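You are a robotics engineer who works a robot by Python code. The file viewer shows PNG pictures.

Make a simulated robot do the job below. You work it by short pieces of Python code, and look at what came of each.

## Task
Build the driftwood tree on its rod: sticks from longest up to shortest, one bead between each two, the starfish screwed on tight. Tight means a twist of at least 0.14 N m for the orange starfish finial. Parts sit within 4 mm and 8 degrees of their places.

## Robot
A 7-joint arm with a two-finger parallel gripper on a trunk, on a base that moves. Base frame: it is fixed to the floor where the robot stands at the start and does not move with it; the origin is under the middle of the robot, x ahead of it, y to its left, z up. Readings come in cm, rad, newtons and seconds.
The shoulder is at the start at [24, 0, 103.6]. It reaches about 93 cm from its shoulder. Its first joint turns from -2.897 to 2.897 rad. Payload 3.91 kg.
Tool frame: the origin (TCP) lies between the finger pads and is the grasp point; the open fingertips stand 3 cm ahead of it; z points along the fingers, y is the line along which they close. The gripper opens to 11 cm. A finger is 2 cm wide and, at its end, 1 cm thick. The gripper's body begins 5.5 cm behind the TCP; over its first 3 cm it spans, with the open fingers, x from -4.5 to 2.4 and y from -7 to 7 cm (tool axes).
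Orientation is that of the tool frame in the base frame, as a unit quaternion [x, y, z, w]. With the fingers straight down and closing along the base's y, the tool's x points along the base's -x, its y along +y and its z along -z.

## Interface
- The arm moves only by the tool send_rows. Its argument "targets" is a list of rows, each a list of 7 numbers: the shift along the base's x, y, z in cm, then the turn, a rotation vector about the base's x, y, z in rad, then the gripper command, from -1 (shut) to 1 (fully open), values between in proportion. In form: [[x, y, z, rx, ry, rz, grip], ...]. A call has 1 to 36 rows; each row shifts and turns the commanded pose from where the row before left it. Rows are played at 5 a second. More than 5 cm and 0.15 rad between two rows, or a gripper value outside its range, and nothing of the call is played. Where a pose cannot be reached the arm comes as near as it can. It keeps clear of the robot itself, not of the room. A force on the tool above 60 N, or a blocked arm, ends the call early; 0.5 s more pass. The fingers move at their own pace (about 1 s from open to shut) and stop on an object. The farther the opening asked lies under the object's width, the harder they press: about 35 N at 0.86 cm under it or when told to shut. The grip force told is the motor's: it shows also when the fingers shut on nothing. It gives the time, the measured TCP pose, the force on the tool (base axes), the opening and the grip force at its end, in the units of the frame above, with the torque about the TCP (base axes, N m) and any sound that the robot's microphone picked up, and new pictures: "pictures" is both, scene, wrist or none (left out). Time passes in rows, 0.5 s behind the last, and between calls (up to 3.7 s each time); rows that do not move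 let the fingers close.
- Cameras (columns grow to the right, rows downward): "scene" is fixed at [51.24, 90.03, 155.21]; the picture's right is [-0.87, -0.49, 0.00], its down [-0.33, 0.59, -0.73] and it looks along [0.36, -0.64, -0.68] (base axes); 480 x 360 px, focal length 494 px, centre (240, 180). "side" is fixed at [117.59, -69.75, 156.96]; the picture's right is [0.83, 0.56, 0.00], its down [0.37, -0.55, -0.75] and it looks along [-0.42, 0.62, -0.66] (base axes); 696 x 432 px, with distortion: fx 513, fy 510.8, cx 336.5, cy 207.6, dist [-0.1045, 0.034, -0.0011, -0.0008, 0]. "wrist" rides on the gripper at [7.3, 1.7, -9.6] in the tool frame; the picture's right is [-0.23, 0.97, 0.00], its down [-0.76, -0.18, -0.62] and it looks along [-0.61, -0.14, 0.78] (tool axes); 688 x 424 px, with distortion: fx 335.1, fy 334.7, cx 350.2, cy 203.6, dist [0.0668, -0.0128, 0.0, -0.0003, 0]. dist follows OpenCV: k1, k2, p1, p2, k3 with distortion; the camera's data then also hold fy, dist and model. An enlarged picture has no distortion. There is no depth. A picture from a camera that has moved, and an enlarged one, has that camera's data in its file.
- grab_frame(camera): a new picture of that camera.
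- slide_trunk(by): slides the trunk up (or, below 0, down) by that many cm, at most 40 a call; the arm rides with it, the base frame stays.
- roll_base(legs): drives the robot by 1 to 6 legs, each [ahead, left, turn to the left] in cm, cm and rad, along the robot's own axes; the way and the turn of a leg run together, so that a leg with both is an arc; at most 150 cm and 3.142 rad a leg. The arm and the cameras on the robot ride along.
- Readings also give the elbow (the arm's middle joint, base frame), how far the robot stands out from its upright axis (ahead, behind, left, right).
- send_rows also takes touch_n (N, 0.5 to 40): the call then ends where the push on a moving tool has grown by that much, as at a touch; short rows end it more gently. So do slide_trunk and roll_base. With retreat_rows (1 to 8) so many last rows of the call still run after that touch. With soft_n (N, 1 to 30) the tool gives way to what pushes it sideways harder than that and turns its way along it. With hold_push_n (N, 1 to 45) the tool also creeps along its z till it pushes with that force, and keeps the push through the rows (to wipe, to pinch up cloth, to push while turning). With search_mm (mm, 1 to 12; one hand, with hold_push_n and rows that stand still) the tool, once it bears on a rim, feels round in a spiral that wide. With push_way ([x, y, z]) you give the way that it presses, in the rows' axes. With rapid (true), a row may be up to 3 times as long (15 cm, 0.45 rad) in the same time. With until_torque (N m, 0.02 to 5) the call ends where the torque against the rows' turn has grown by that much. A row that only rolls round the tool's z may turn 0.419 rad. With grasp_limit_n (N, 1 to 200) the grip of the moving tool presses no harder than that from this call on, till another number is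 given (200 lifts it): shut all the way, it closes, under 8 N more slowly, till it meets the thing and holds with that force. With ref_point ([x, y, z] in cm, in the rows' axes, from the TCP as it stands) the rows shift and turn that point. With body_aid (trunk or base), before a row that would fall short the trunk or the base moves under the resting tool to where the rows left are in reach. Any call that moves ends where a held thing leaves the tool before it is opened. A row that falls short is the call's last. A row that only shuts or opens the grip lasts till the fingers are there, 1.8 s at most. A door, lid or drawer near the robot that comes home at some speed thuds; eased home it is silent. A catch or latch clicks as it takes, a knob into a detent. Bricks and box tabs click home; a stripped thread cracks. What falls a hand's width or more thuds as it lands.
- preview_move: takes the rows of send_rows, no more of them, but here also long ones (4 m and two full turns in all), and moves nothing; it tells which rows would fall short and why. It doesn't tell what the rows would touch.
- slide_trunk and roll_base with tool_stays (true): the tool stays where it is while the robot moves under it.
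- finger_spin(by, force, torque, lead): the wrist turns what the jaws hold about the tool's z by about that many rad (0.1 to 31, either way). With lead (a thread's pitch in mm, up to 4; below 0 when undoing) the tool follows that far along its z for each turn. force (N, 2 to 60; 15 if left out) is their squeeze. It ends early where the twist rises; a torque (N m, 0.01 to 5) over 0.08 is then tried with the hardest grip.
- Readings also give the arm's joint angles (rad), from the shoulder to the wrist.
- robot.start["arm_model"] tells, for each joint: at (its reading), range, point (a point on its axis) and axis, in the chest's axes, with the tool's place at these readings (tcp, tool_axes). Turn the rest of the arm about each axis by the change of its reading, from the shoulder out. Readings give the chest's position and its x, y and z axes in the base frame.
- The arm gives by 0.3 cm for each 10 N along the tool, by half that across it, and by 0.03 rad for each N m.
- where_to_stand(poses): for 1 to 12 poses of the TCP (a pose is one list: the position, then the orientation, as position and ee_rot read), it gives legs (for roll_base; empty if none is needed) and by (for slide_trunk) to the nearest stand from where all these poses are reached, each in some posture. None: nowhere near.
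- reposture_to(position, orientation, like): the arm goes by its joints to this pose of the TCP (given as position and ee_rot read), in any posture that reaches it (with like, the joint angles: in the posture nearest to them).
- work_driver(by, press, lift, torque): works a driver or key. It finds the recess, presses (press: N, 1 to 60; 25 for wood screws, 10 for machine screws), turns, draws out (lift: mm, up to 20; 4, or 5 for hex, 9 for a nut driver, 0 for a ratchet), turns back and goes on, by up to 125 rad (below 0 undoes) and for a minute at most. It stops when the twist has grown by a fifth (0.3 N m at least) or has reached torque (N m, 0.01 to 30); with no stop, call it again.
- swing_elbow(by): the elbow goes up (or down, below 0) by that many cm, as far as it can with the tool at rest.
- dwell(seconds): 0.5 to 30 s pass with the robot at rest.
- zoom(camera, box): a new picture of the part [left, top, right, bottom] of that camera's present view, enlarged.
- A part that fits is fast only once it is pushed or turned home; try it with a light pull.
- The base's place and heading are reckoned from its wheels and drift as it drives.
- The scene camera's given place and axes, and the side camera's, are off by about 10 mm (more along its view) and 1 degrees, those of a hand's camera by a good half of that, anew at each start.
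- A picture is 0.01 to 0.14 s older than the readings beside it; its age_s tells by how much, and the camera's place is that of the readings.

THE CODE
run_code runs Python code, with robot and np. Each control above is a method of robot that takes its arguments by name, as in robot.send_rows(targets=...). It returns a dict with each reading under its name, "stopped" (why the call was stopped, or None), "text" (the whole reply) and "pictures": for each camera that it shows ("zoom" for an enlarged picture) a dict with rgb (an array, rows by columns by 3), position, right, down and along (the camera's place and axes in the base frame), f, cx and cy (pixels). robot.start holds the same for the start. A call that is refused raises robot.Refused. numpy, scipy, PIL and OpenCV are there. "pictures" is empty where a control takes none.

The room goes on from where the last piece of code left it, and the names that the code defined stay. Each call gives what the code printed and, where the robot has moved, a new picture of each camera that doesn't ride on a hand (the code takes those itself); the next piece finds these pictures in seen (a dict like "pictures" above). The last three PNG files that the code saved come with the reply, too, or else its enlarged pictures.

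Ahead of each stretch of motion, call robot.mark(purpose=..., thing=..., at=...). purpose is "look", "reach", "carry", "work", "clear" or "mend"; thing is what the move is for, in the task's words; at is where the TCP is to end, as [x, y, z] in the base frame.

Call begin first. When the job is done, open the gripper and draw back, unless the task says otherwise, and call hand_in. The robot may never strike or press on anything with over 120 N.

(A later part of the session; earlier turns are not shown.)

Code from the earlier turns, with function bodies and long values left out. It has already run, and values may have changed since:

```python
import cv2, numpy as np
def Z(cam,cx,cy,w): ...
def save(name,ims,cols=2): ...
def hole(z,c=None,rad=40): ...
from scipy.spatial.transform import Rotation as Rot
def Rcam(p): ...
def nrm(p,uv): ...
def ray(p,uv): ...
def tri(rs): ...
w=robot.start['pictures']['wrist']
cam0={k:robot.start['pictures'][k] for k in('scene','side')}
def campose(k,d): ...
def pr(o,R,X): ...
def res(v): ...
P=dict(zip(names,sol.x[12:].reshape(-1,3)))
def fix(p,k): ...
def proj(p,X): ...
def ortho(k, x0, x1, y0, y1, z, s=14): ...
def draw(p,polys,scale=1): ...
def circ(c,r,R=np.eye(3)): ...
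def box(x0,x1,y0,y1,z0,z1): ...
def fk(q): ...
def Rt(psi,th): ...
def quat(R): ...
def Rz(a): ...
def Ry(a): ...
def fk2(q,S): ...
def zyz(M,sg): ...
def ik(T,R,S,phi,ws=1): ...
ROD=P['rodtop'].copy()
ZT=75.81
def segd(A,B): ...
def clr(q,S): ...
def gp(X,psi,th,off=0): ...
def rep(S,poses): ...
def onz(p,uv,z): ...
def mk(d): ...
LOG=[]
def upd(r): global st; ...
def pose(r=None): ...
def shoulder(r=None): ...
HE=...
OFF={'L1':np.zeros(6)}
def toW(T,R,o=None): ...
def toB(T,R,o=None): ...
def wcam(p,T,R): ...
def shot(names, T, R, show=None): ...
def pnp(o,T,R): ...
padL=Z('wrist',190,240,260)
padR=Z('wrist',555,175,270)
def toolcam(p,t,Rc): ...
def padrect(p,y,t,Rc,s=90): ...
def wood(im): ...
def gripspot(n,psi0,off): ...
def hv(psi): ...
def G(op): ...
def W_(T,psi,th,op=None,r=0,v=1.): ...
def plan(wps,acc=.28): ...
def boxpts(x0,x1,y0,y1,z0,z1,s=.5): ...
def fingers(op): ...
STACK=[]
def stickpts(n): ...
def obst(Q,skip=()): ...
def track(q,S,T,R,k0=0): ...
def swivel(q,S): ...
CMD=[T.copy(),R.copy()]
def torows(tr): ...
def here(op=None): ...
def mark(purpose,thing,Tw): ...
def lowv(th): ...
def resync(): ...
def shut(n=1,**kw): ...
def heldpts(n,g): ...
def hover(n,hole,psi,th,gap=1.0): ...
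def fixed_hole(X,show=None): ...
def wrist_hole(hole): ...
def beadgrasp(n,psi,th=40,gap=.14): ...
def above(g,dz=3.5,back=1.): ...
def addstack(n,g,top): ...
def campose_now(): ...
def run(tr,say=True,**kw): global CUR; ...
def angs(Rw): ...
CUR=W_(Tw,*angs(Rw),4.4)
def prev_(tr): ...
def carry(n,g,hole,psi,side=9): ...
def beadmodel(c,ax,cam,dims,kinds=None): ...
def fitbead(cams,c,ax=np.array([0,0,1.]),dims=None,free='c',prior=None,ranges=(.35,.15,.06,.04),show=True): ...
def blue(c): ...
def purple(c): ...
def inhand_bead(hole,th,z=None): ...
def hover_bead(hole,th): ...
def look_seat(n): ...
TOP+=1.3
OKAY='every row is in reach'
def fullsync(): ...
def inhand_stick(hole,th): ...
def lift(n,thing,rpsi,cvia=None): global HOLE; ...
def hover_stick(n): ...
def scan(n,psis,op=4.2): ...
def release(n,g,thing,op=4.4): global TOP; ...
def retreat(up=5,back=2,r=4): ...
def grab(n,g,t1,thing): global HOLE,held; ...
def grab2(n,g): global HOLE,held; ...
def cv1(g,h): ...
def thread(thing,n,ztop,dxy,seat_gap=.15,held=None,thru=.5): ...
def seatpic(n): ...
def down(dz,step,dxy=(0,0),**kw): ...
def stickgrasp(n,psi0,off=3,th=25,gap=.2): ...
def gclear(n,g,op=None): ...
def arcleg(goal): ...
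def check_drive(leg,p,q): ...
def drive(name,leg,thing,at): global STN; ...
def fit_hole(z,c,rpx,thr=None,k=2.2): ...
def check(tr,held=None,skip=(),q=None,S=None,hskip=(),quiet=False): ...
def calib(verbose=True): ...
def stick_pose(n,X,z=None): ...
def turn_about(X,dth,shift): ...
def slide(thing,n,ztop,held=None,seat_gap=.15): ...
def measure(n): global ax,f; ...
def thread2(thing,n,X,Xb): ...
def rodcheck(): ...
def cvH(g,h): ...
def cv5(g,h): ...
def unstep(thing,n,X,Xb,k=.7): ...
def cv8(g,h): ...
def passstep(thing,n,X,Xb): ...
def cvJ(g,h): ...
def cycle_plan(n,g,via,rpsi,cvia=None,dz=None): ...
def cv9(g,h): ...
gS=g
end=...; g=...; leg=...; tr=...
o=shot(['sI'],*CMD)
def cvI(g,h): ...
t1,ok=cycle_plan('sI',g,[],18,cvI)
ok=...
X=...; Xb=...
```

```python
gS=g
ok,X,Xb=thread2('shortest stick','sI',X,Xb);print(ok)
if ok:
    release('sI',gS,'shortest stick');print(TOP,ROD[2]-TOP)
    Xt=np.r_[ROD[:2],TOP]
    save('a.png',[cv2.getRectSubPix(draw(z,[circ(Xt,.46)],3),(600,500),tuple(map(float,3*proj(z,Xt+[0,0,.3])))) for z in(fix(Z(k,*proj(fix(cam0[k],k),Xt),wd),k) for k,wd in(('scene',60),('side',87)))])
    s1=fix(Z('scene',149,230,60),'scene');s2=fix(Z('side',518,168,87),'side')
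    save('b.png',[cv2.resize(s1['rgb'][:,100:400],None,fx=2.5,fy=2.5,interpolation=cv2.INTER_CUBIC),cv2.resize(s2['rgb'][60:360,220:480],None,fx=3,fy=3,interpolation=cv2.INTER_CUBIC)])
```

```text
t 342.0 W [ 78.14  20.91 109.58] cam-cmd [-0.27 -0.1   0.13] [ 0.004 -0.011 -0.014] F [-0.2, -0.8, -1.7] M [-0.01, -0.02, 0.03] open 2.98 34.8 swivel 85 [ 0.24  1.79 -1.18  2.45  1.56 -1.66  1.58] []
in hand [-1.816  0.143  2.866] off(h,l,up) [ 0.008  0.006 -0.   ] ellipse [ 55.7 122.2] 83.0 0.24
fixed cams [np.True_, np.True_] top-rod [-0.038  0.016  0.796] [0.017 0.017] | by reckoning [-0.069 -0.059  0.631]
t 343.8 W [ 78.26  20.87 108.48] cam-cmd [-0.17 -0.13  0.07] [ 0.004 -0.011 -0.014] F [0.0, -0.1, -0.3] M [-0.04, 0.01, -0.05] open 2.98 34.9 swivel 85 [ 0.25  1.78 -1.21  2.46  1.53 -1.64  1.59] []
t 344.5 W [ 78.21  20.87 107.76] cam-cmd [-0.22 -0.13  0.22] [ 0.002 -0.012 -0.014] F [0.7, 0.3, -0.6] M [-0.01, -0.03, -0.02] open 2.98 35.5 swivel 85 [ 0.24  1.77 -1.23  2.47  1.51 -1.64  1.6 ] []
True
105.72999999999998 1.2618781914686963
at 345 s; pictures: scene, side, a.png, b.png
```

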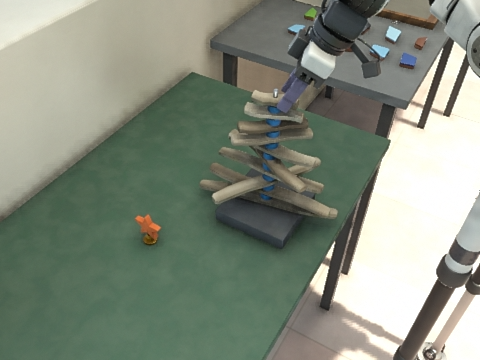

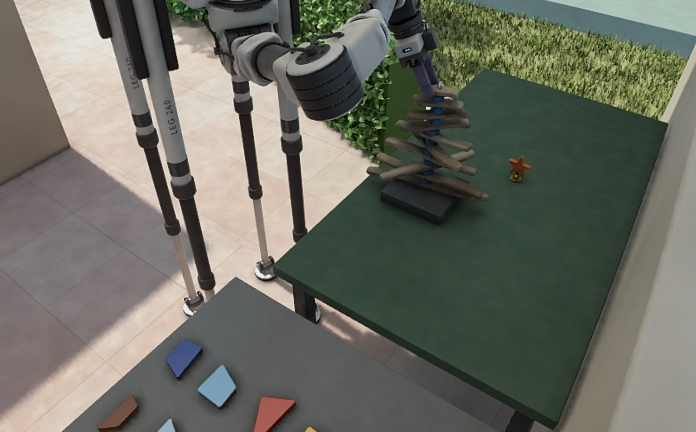

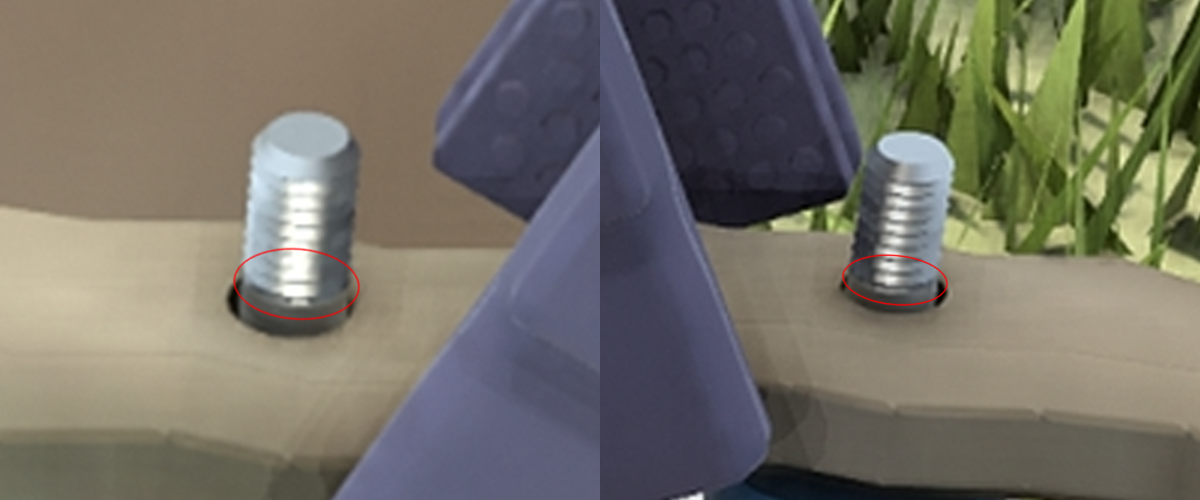

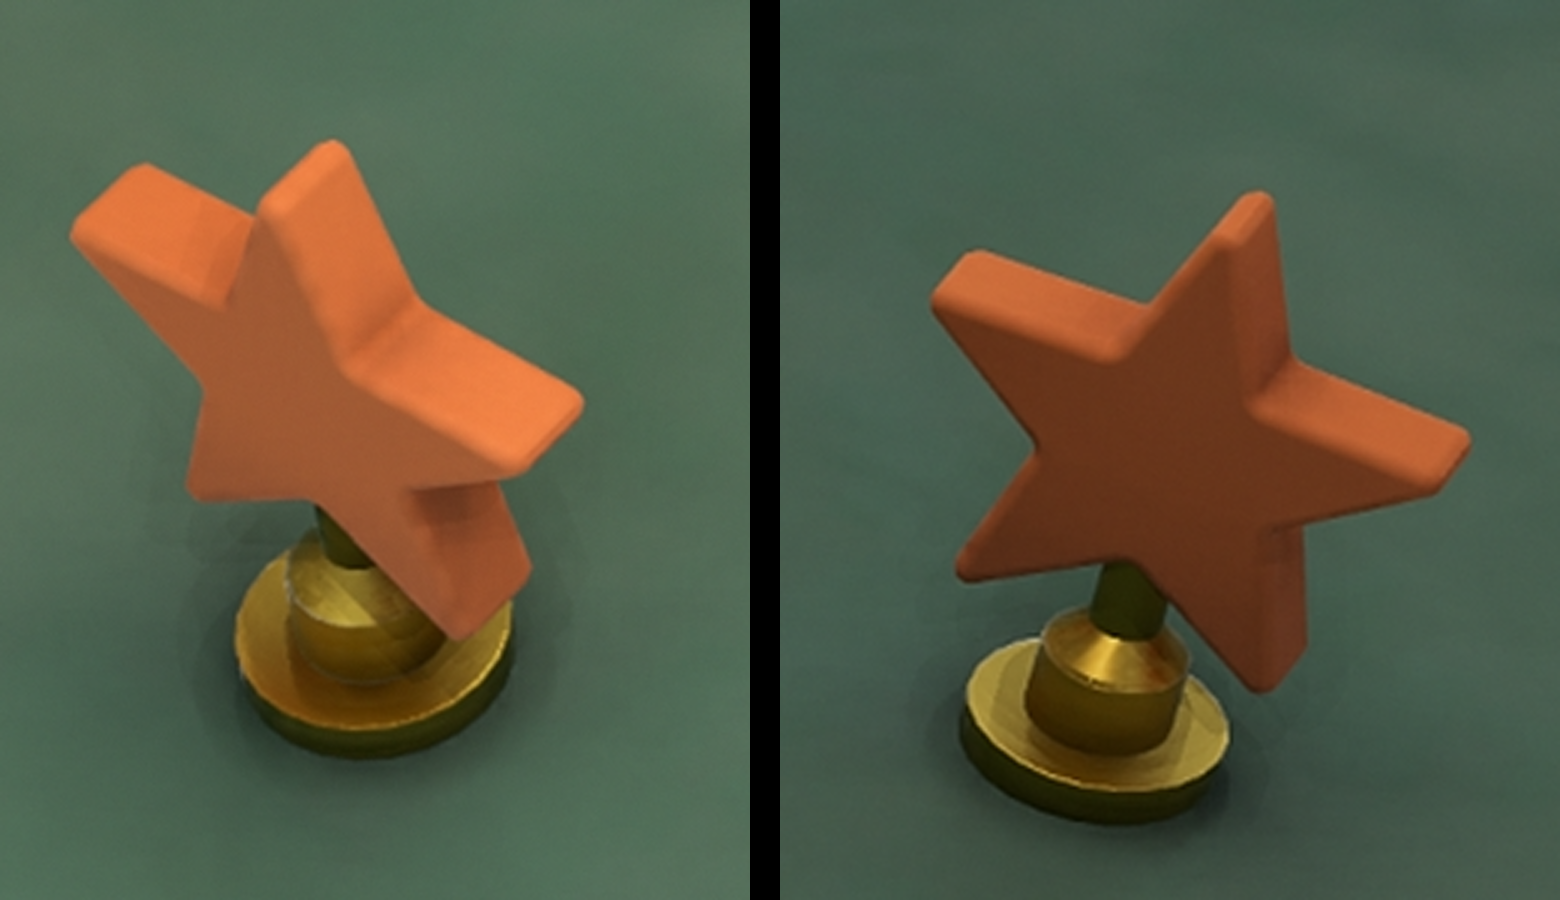

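```python
def TT(p,q): return tri([ray(s1,(p[0]/2.5+100,p[1]/2.5)),ray(s2,((q[0]-780)/3+220,q[1]/3+60))])
pts_={'top':((300,170),(1247,216)),'px':((110,200),(1450,462)),'mx':((551,435),(955,277)),'collar':((375,623),(1097,712)),
'top+y':((266,198),(1262,195)),'top-y':((334,143),(1232,238)),'px+y':((75,232),(1467,437)),'px-y':((145,167),(1432,488)),'mx+y':((520,468),(975,254)),'mx-y':((582,402),(934,300))}
SP={}
for k,v in pts_.items(): SP[k],e=TT(*v);print(k,SP[k].round(2),round(e[0],3))
d=SP['px']-SP['mx'];SPSI=np.degrees(np.arctan2(d[1],d[0]));print(SPSI,np.linalg.norm(d))
def starmodel(B,psi,R=np.eye(3),Ro=3.0,Ri=1.3,zc=4.65,t=.6):
    Q=R@Rz(np.radians(psi));an=np.pi/2+np.arange(11)*np.pi/5;rr=np.where(np.arange(11)%2,Ri,Ro)
    L=[np.c_[rr*np.cos(an),np.full(11,y),zc+rr*np.sin(an)] for y in(-t,t)]
    L+=[circ([0,0,0],1.4),circ([0,0,.4],1.4),circ([0,0,.4],.8),circ([0,0,1.25],.8)]
    return [B+l@Q.T for l in L]
SB=np.r_[(SP['top'][:2]+SP['collar'][:2]+(SP['px'][:2]+SP['mx'][:2])/2)/3,ZT];print(SB)
save('a.png',[draw(s1,starmodel(SB,SPSI),2.5)[:,250:1000],draw(s2,starmodel(SB,SPSI),3)[180:1080,660:1440]])
```

```text
top [97.88 41.38 83.13] 0.015
px [100.62  41.26  81.06] 0.006
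mx [95.03 41.54 81.05] 0.028
collar [97.83 41.41 76.34] 0.0
top+y [97.9  41.84 83.14] 0.038
top-y [97.85 40.91 83.1 ] 0.01
px+y [100.63  41.79  81.08] 0.0
px-y [100.61  40.72  81.05] 0.007
mx+y [95.05 42.05 81.06] 0.046
mx-y [95.   41.03 81.04] 0.006
-2.8784222724536725 5.597532864656697
[97.84280691 41.39486421 75.81      ]
at 345 s; pictures: a.png
```

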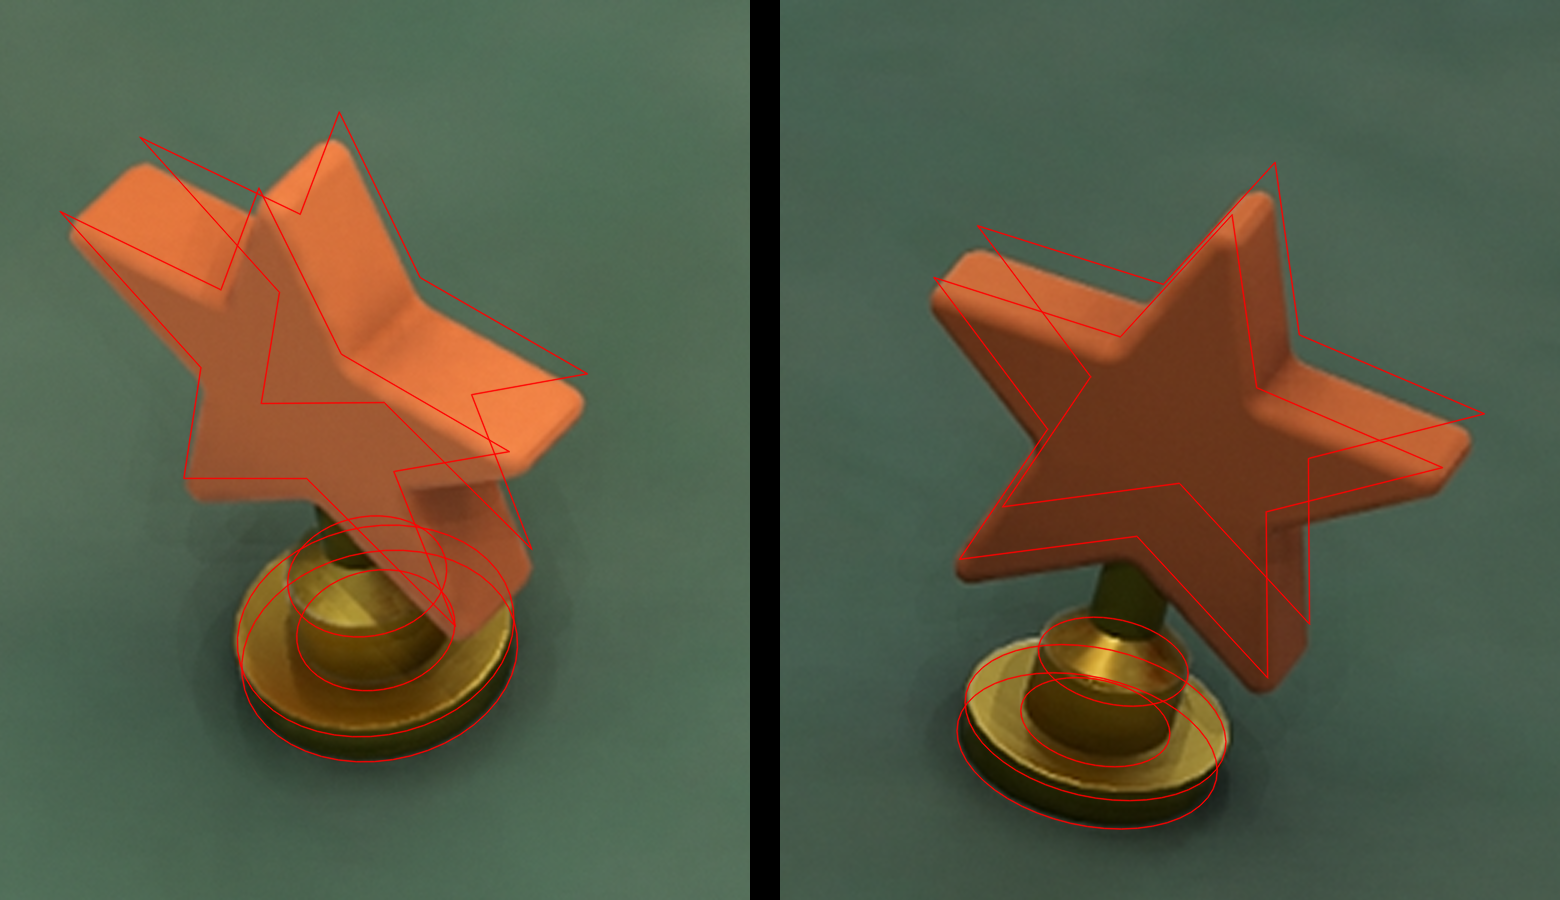

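```python
P['star']=np.r_[SB[:2],83.3];SPSI=-2.9
def treed(q,S,hd=0):
    qq=q.copy();qq[0]-=hd;_,_,E,Wr,_=fk2(qq,S);t=np.linspace(0,1,30)[:,None];Q=np.vstack([S+t*(E-S),E+t*(Wr-E)])
    TP=np.vstack([np.c_[xy,np.full(len(xy),top)] for n,xy,top in STACK]+[ROD[None]])
    from scipy.spatial.distance import cdist
    return cdist(Q,TP).min()-6.5
hd=st['robot x, y, heading'][2];S=toW(shoulder(),np.eye(3))[0];S3=np.array([45,63,S[2]]);dd=S3-S
tr=plan([here(),W_(CUR['T']+[0,0,6],18,22,r=2.5),W_(np.r_[SB[:2],114]-dd,SPSI,0,3.6)]);q,best,jm=check(tr);pv=prev_(tr);print(pv)
d=Rz(-hd)[:2,:2]@dd[:2];leg=[float(d[0]),float(d[1]),0.];c,end=check_drive(leg,tr[-1],q)
print('arm-tree in drive',min(treed(q,S+f*dd,hd) for f in np.linspace(0,1,30)))
if pv==OKAY and c>3 and best['rod'][0]>.9:
    mark('clear','shortest stick',tr[-1]['T']);run(tr)
    q=np.array(st['joint angles']);c=min(treed(q,S+f*dd,hd) for f in np.linspace(0,1,30));print(c)
    if c>4:
        r=drive('L3',leg,'starfish',end)
        p=robot.grab_frame(camera='wrist')['pictures']['wrist']
        def starmodel(B,psi,R=np.eye(3),Ro=3.05,Ri=1.3,zc=4.36,t=.6):
            Q=R@Rz(np.radians(psi));an=np.pi/2+np.arange(11)*np.pi/5;rr=np.where(np.arange(11)%2,Ri,Ro)
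            L=[np.c_[rr*np.cos(an),np.full(11,y),zc+rr*np.sin(an)] for y in(-t,t)]
            L+=[circ([0,0,0.03],1.4),circ([0,0,.52],1.4),circ([0,0,.52],.8),circ([0,0,1.42],.8)]
            return [B+l@Q.T for l in L]
        save('a.png',[draw(wcam(p,*toW(*CMD)),starmodel(SB,SPSI),1.5)])
```

```text
19 rows; {'on_sI': (0.66, 0), 'on_b9': (1.71, 0), 'rod': (1.75, 0), 'on_sJ': (2.14, 0), 'arm-rod': (14.5, 0)} 
  joint margin [2.11 0.36 1.35 0.12 1.12 0.03 1.44] d 31-60 swivel 86-105 end 104 q [ 0.71  1.68 -1.18  1.36  1.6  -1.98  0.39]
every row is in reach
{'on_sA': 9.0, 'on_b2': 9.0, 'on_sE': 9.0, 'on_b7': 9.0} end [ 97.8  41.4 114. ]
arm-tree in drive 10.918200973534919
t 349.6 W [100.7  -21.38 114.13] cam-cmd [-0.17 -0.1   0.13] [-0.004 -0.007 -0.007] F [-0.5, -0.3, -0.5] M [-0.04, 0.01, 0.0] open 3.57 0.1 swivel 90 [ 0.76  1.83 -1.35  1.38  1.78 -1.82  0.38] []
15.19547829570081
None [23.68  72.58  -0.342] turn 0.0022 pred-cam [ 0.1   0.1  -0.03] pred-read [-0.07 -0.   -0.04]
at 355 s; pictures: scene, side, a.png
```

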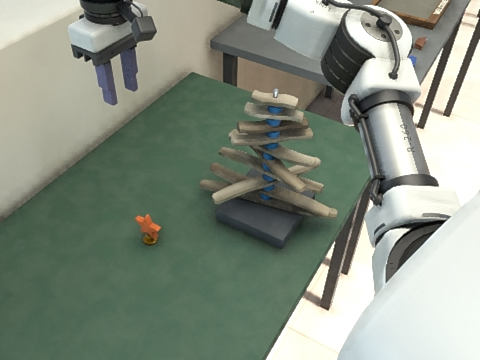

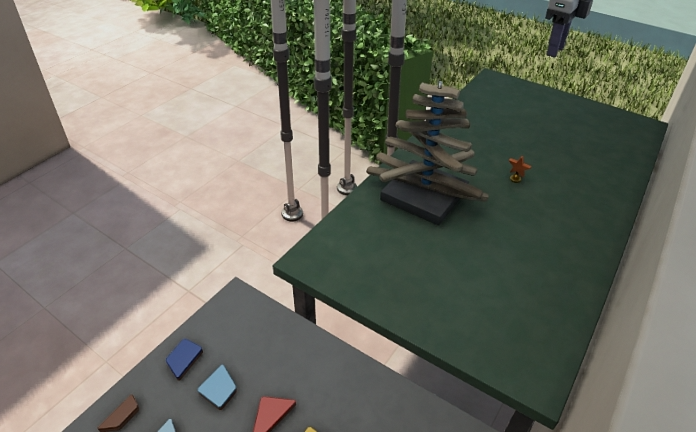

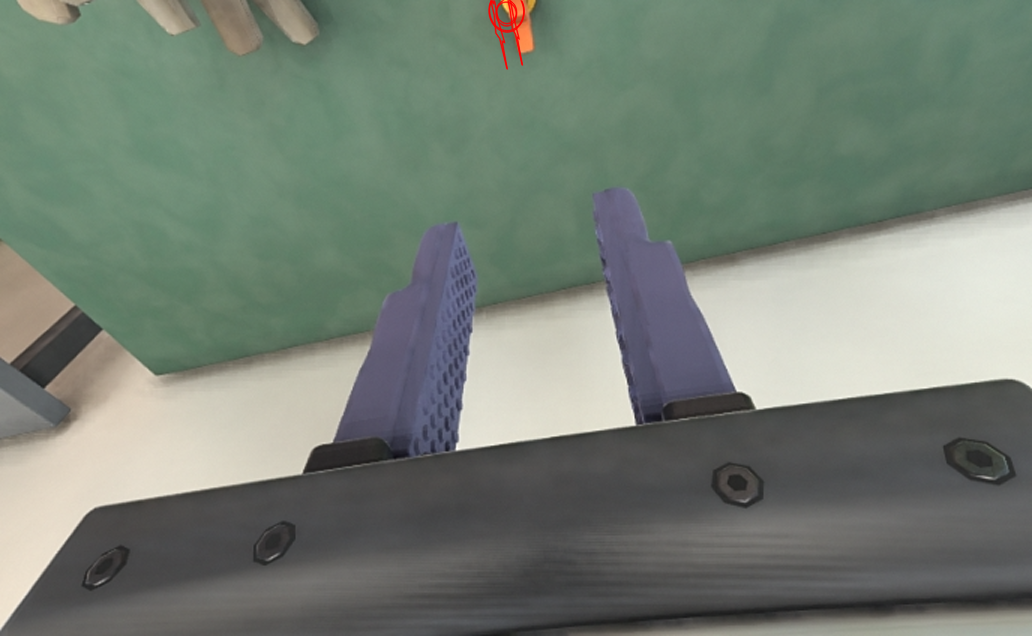

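```python
from scipy.optimize import minimize
SH=dict(Ro=3.05,Ri=1.32,zc=4.36,t=.6,rr=.1)
def star_prisms(sh):
    out=[];an=np.pi/2+np.arange(10)*np.pi/5
    for y,ins in((sh['t']-sh['rr']*.6,0),(sh['t'],sh['rr']*.6)):
        pl=[]
        for i in range(10):
            if i%2: pl.append((sh['Ri']-ins*1.2)*np.array([np.cos(an[i]),np.sin(an[i])]))
            else:
                u=np.array([np.cos(an[i]),np.sin(an[i])]);v=np.array([-u[1],u[0]]);R_=sh['Ro']-ins
                wv=max(sh['rr']-ins*.8,.02);pl+=[(R_-.07)*u-wv*v,R_*u,(R_-.07)*u+wv*v]
        pl=np.array(pl);out.append([np.c_[pl[:,0],np.full(len(pl),s*y),sh['zc']+pl[:,1]] for s in(-1,1)])
    return out
def render_star(cam,B,Q,sh=None,ss=3):
    H,W=cam['rgb'].shape[:2];im=np.zeros((H*ss,W*ss),np.uint8)
    for f0,f1 in star_prisms(sh or SH):
        a_,b_=[np.round((proj(cam,B+x@Q.T)*ss-.5)*16).astype(np.int32) for x in(f0,f1)]
        cv2.fillPoly(im,[a_],255,8,4);cv2.fillPoly(im,[b_],255,8,4)
        for i in range(len(a_)): cv2.fillConvexPoly(im,np.array([a_[i-1],a_[i],b_[i],b_[i-1]]),255,8,4)
    return cv2.resize(im,(W,H),interpolation=cv2.INTER_AREA).astype('f4')/255
def omask(cam):
    c=cv2.GaussianBlur(cam['rgb'].astype('f4'),(0,0),.6);o=np.clip(((c[...,0]-c[...,1])/(c[...,0]+c[...,1]+10)-.06)/.16,0,1)
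    o*=(c[...,0]>1.25*c[...,2])
    pu=cv2.dilate((purple(c)).astype(np.uint8),np.ones((5,5),np.uint8))>0
    gold=cv2.dilate(((c[...,0]>1.9*c[...,2])&(c[...,1]>.66*c[...,0])&(o<.9)&(c[...,1]>1.75*c[...,2])).astype(np.uint8),np.ones((3,3),np.uint8))>0
    return o.astype('f4'),(~pu&~gold).astype('f4')
def fitstar(cams,B,Q,free=(0,1,2),shape=False,sig=(8,3,1.2)):
    ms=[omask(c) for c in cams];keys=['Ro','Ri','zc','t'];x=np.zeros(10);idx=list(free)+([6,7,8,9] if shape else [])
    def un(z): return B+z[:3],Rot.from_rotvec(z[3:6]/3).as_matrix()@Q,dict(SH,**{k:SH[k]+z[6+i] for i,k in enumerate(keys)})
    for s in sig:
        def f(y):
            z=x.copy();z[idx]=y;b_,q_,sh=un(z)
            return np.concatenate([cv2.GaussianBlur((render_star(c,b_,q_,sh)-o)*wt,(0,0),s)[::2,::2].ravel() for c,(o,wt) in zip(cams,ms)]).astype(float)
        y=x[idx]
        for it in range(5):
            r0=f(y);J=np.array([(f(y+.02*e)-f(y-.02*e))/.04 for e in np.eye(len(y))]).T
            st_=-np.linalg.solve(J.T@J+1e-2*np.eye(len(y)),J.T@r0);y=y+np.clip(st_,-.6,.6)
            if np.abs(st_).max()<.003: break
        x[idx]=y
    b_,q_,sh=un(x);ims=[]
    for c in cams:
        im=c['rgb'].copy();cs,_=cv2.findContours((render_star(c,b_,q_,sh)>.5).astype(np.uint8),cv2.RETR_LIST,cv2.CHAIN_APPROX_NONE);cv2.polylines(im,cs,True,(0,255,255),1)
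        ims.append(draw(dict(c,rgb=im),[b_+l@q_.T for l in(circ([0,0,.03],1.4),circ([0,0,.52],1.4))]))
    return dict(B=b_,Q=q_,sh=sh,ims=ims,x=x)
fs=fitstar([s1,s2],SB,Rz(np.radians(SPSI)),free=(0,1,5),shape=True,sig=(3,1.2));print(fs['B'],np.degrees(Rot.from_matrix(fs['Q']).as_rotvec()),fs['sh'])
SH=fs['sh'];SB=fs['B'];SQ=fs['Q'];SPSI=np.degrees(Rot.from_matrix(SQ).as_rotvec()[2])
zw=wcam(Z('wrist',345,20,115),*toW(*CMD));fw=fitstar([zw],SB+[-.65,1.1,0],SQ,free=(0,1));print(fw['B']-SB)
save('a.png',fs['ims']+fw['ims'])
```

```text
[97.82902977 41.41235404 75.81      ] [ 0.         0.        -2.9623489] {'Ro': np.float64(3.0315877629274692), 'Ri': np.float64(1.356326933316312), 'zc': np.float64(4.337812220717359), 't': np.float64(0.5690182055524607), 'rr': 0.1}
[-0.70472644  1.18501446  0.        ]
at 355 s; pictures: a.png
```

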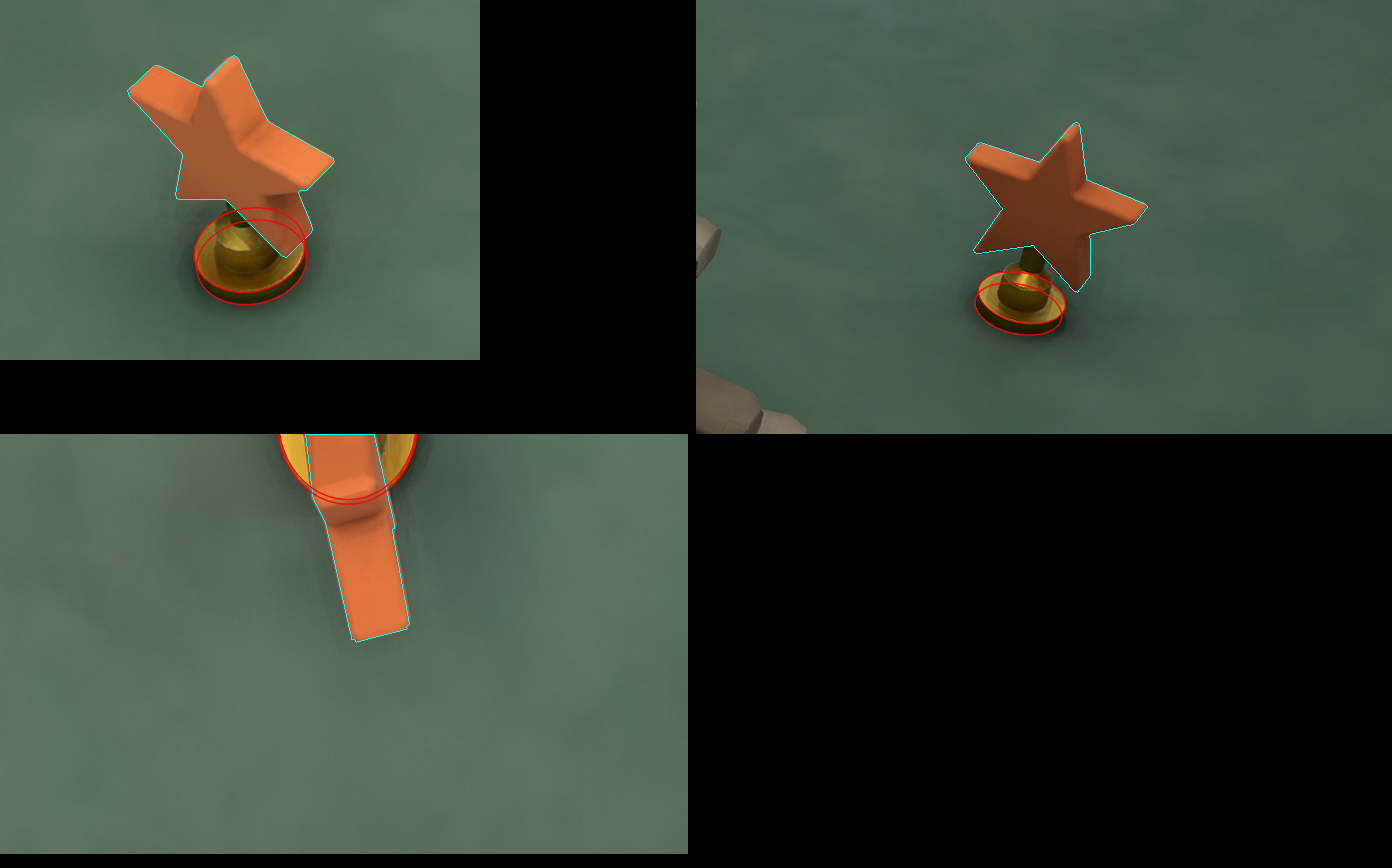

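```python
OFF['L3']=OFF['L3']-np.r_[fw['B']-SB,0,0,0];fullsync()
pre=W_(np.r_[SB[:2],87.7],SPSI,0,3.6,v=.8);tr=plan([here(),pre]);q,best,jm=check(tr,skip=('star',));S=toW(shoulder(),np.eye(3))[0]
gT=np.r_[SB[:2],ZT+5.4]
c=min(treed(ik(T_,Rt(SPSI,0),S,np.radians(sw)),S) for T_ in[p['T'] for p in tr]+[gT] for sw in(70,85,100,115));pv=prev_(tr+[W_(gT,SPSI,0,3.6)]);print(c,pv)
def star_from_wrist(B,Q,free=(0,1,2),wd=230,zc=3.6):
    Tw,Rw=toW(*CMD);z=wcam(Z('wrist',*proj(wcam(w,Tw,Rw),B+[0,0,zc]),wd),Tw,Rw);return fitstar([z],B,Q,free=free,sig=(10,4,1.5))
def finger_overlay(k,wd,zc=0):
    Tw,Rw=toW(*CMD);h=st['opening']/2;z=fix(Z(k,*proj(fix(cam0[k],k),Tw+zc*Rw[:,2]),wd),k)
    return z,[Tw+v@Rw.T for v in box(-1,1,h,h+1,-3,3)+box(-1,1,-h-1,-h,-3,3)]
if c>2.5 and pv==OKAY:
    mark('reach','starfish',gT);run(tr)
    fw=star_from_wrist(SB,SQ);print(fw['B']-SB)
    z1,pl=finger_overlay('scene',70,3);z2,_=finger_overlay('side',110,3)
    save('a.png',[draw(z1,pl,1.45),draw(z2,pl),fw['ims'][0]])
```

```text
12 rows; {'arm-rod': (7.89, 11)} 
  joint margin [2.03 0.34 0.91 1.01 1.08 0.19 2.57] d 56-60 swivel 90-90 end 90 q [ 0.83  1.49 -1.65  1.55  1.49 -1.49  0.43]
4.846834721955533 every row is in reach
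t 357.7 W [97.69 41.36 87.86] cam-cmd [-0.13 -0.05  0.16] [-0.003 -0.008 -0.003] F [-0.1, 0.0, 0.1] M [0.0, 0.01, -0.01] open 3.57 0.0 swivel 90 [ 0.84  1.5  -1.65  1.56  1.49 -1.48  0.44] []
[ 0.23136612 -0.10116189 -0.05323694]
at 358 s; pictures: scene, side, a.png
```

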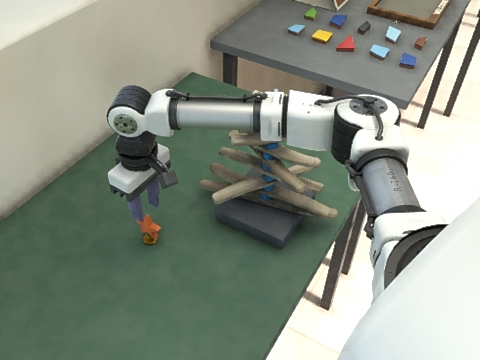

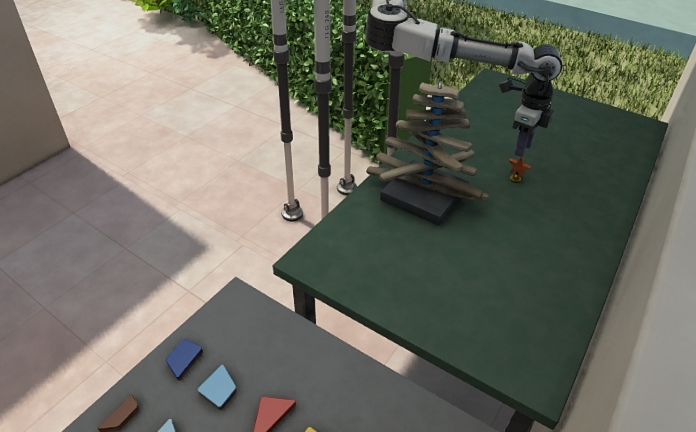

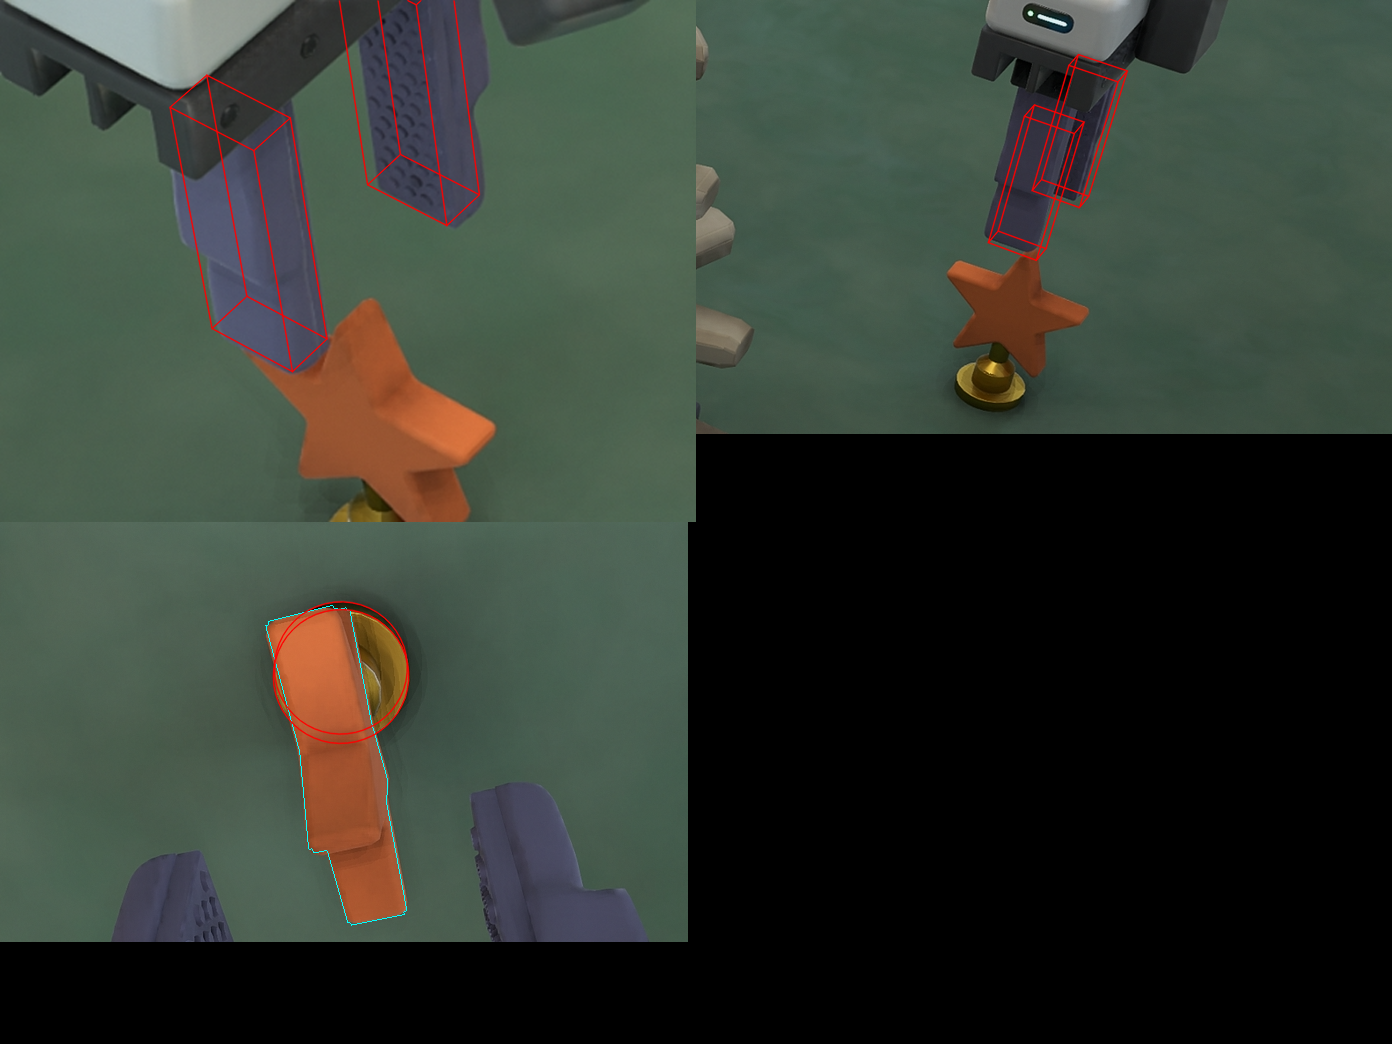

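```python
ims=[]
for p,y in((padL,-5.51),(padR,5.51)):
    im=np.clip(padrect(p,y,HE['t'],HE['R']).astype(float)*2,0,255).astype(np.uint8)
    for x in(-1,0,1): cv2.line(im,(int((x+1.5)*90),0),(int((x+1.5)*90),640),(255,0,0),1)
    for z in(0,3): cv2.line(im,(0,int((z+3.5)*90)),(270,int((z+3.5)*90)),(255,0,0),1)
    ims.append(cv2.resize(im,None,fx=1.5,fy=1.5))
save('a.png',ims)
Tw,Rw=toW(*CMD);ims=[]
for k,wd in(('scene',45),('side',65)):
    z,pl=finger_overlay(k,wd,1);d=SB-fw['B'];im=draw(z,[l+d for l in pl],2);c=2*proj(z,Tw+Rw[:,2]+d);ims.append(cv2.getRectSubPix(im,(700,700),tuple(map(float,c))))
save('b.png',ims)
fw2=star_from_wrist(fw['B'],SQ,free=(0,1,2,3,4,5));print(fw2['B']-SB,fw2['x'][3:6]/3)
print([np.round(Rot.from_matrix(l['cam'][1]@l['cmd'][1].T).as_rotvec(),3) for l in LOG[-1:] if 'cmd' in l],st['ee_rot'])
```

```text
[ 0.0686927  -0.04591404  0.03008856] [0.00900383 0.02388513 0.00249347]
[array([-0.003, -0.008, -0.003])] [0.028, 1.0, 0.0, 0.006]
at 358 s; pictures: a.png, b.png
```

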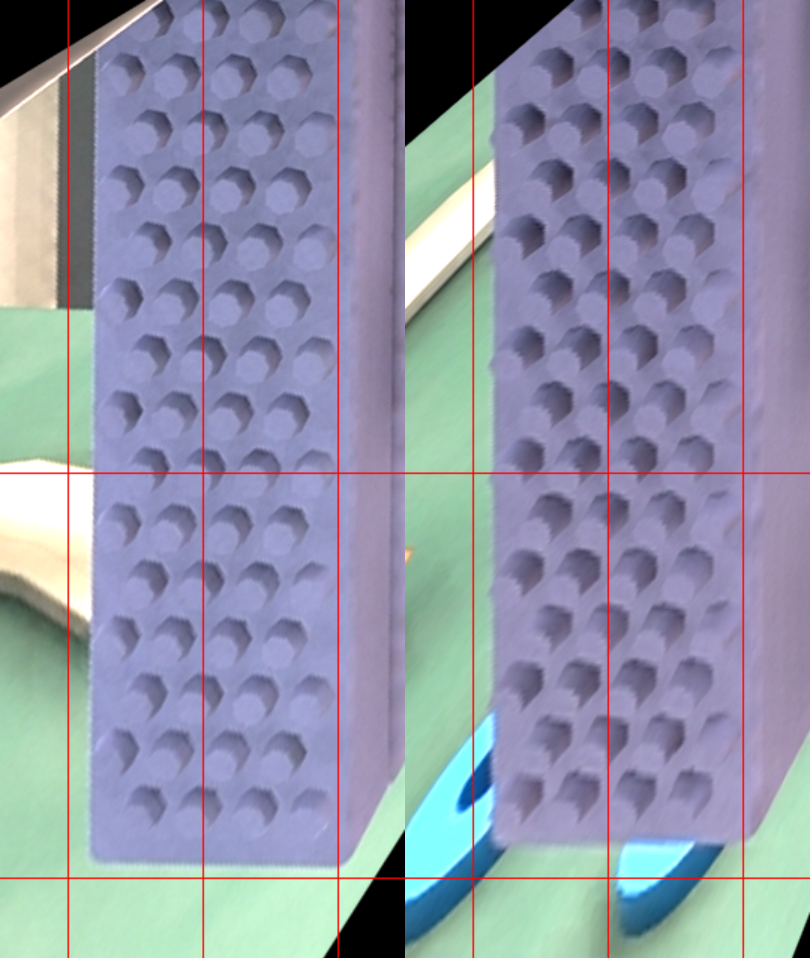

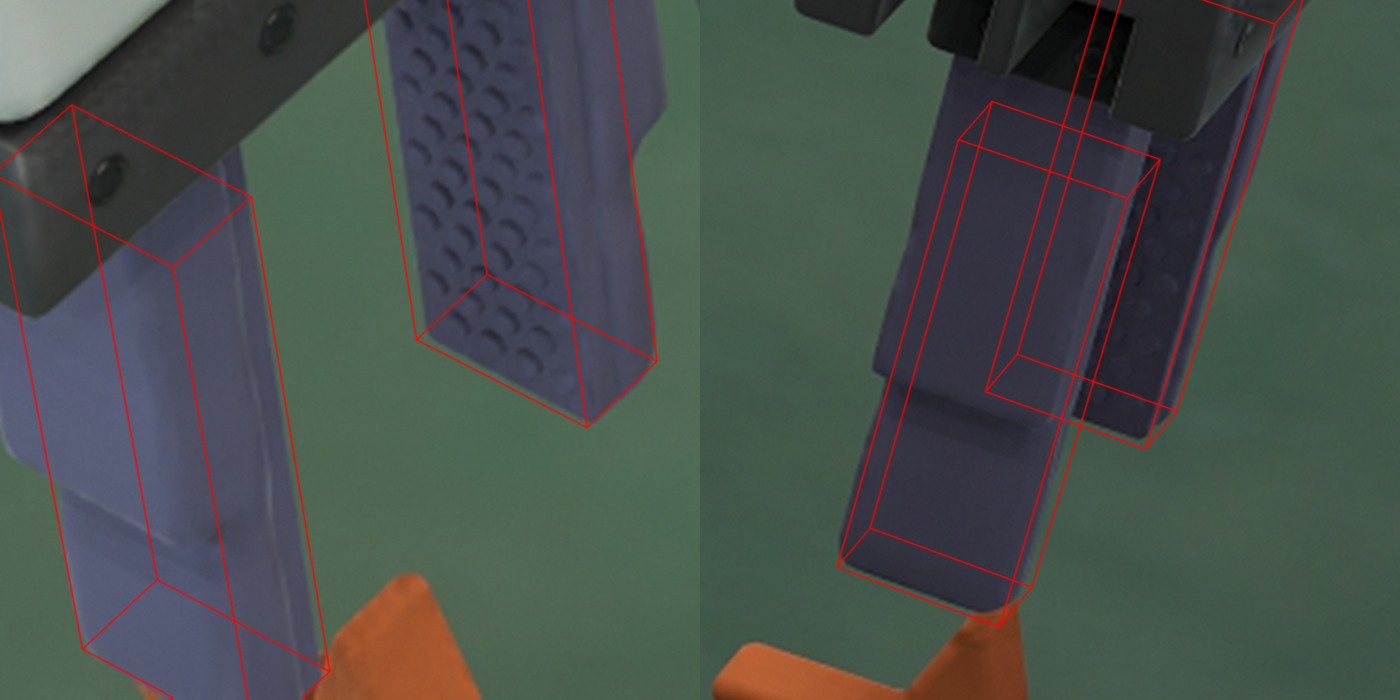

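```python
p1=robot.grab_frame(camera='scene')['pictures']['scene'];p2=robot.grab_frame(camera='side')['pictures']['side'];p3=robot.grab_frame(camera='wrist')['pictures']['wrist']
save('now.png',[p1,p2,p3],2)
zs=[fix(Z(k,*proj(fix(cam0[k],k),SB+[0,0,5]),wd),k) for k,wd in(('scene',80),('side',110))]
save('now2.png',zs,2)
zs=[fix(Z(k,*proj(fix(cam0[k],k),ROD-[0,0,1]),wd),k) for k,wd in(('scene',60),('side',90))]
save('now3.png',zs,2)
```

```text
at 358 s; pictures: now.png, now2.png, now3.png
```

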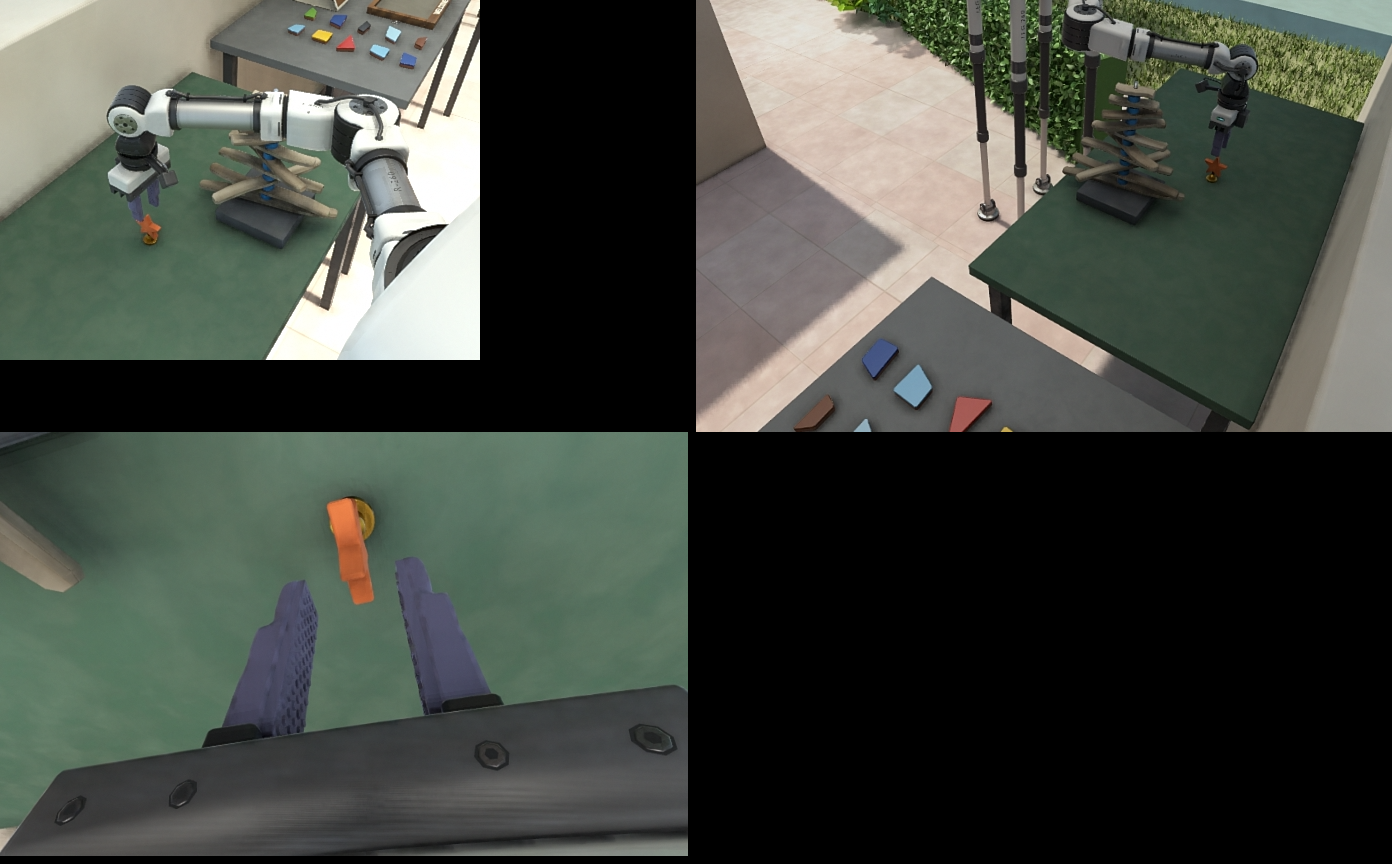

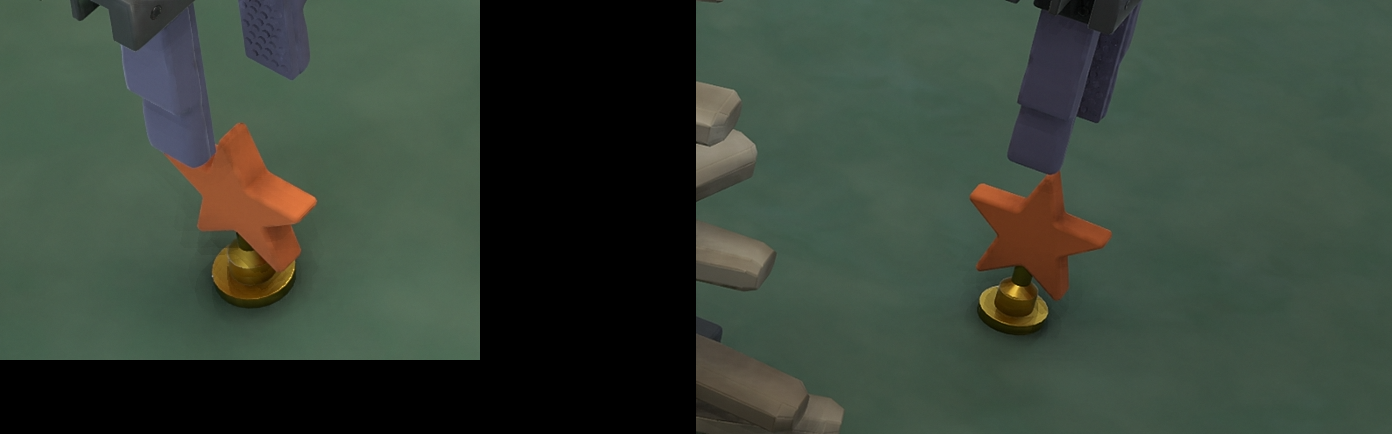

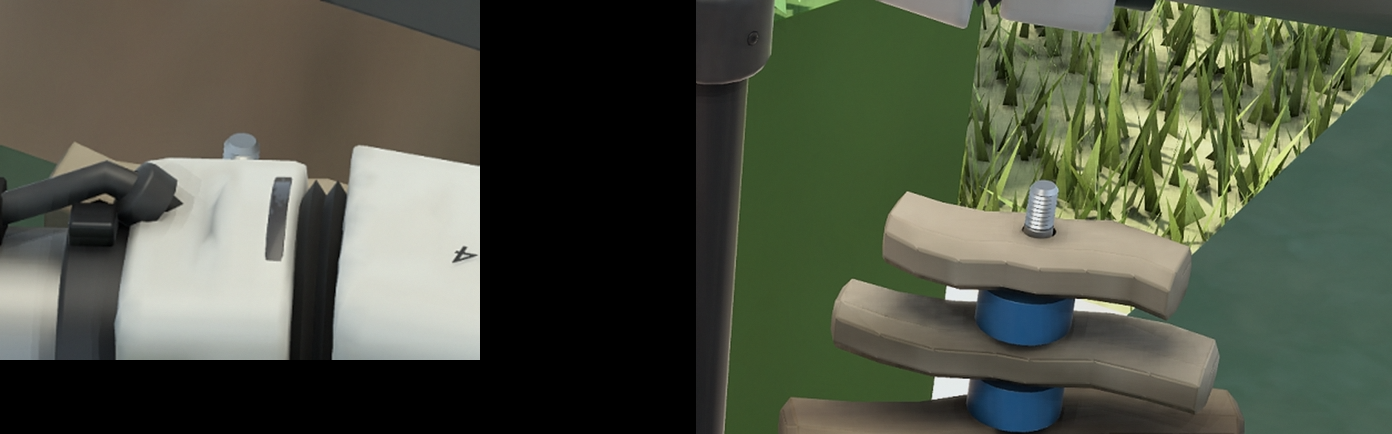

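```python
OFF['L3'][:3]+=[-.25,.09,.05];resync();print(CUR)
tr=plan([here(),W_(gT+[0,0,3.5],SPSI,-.46,3.2,r=1.5,v=.5),W_(gT,SPSI,-.46,2.8,v=.4)])
print(prev_(tr)[:300]);check(tr,skip=('star',))
print([p['T'].round(2).tolist() for p in tr])
mark('reach','starfish',gT)
r=run(tr)
zs=[fix(Z(k,*proj(fix(cam0[k],k),SB+[0,0,4.2]),wd),k) for k,wd in(('scene',80),('side',116))]
ims=[]
for k,wd in(('scene',80),('side',116)):
    z,pl=finger_overlay(k,wd,1.2);ims.append(draw(z,pl+starmodel(SB,SPSI)))
save('a.png',zs+ims,2)
fw=star_from_wrist(SB,SQ);print('wrist',fw['x'][:3].round(3))
w2=robot.grab_frame(camera='wrist')['pictures']['wrist']
save('b.png',[fw['ims'][0],w2],2)
```

```text
{'T': array([97.57902977, 41.50235404, 87.75      ]), 'psi': np.float64(-2.962348904896921), 'th': np.float64(0.0), 'op': 3.6, 'r': 0, 'v': 1.0}
every row is in reach
6 rows; {'table': (2.39, 5), 'arm-rod': (7.77, 2)} 
  joint margin [2.03 0.67 0.84 1.02 1.37 0.52 2.57] d 56-58 swivel 90-90 end 90 q [ 0.81  1.41 -1.72  1.49  1.43 -1.42  0.41]
[[97.62, 41.49, 87.23], [97.74, 41.44, 85.69], [97.82, 41.42, 83.96], [97.83, 41.41, 82.45], [97.83, 41.41, 81.52], [97.83, 41.41, 81.21]]
t 359.2 W [97.86 41.44 81.21] cam-cmd [ 0.03  0.03 -0.  ] [-0.008 -0.008 -0.004] F [0.0, 0.0, 0.2] M [0.0, 0.0, -0.02] open 2.76 0.0 swivel 90 [ 0.81  1.41 -1.72  1.49  1.41 -1.41  0.42] []
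wrist [-0.154 -0.017  0.365]
at 359 s; pictures: scene, side, a.png, b.png
```

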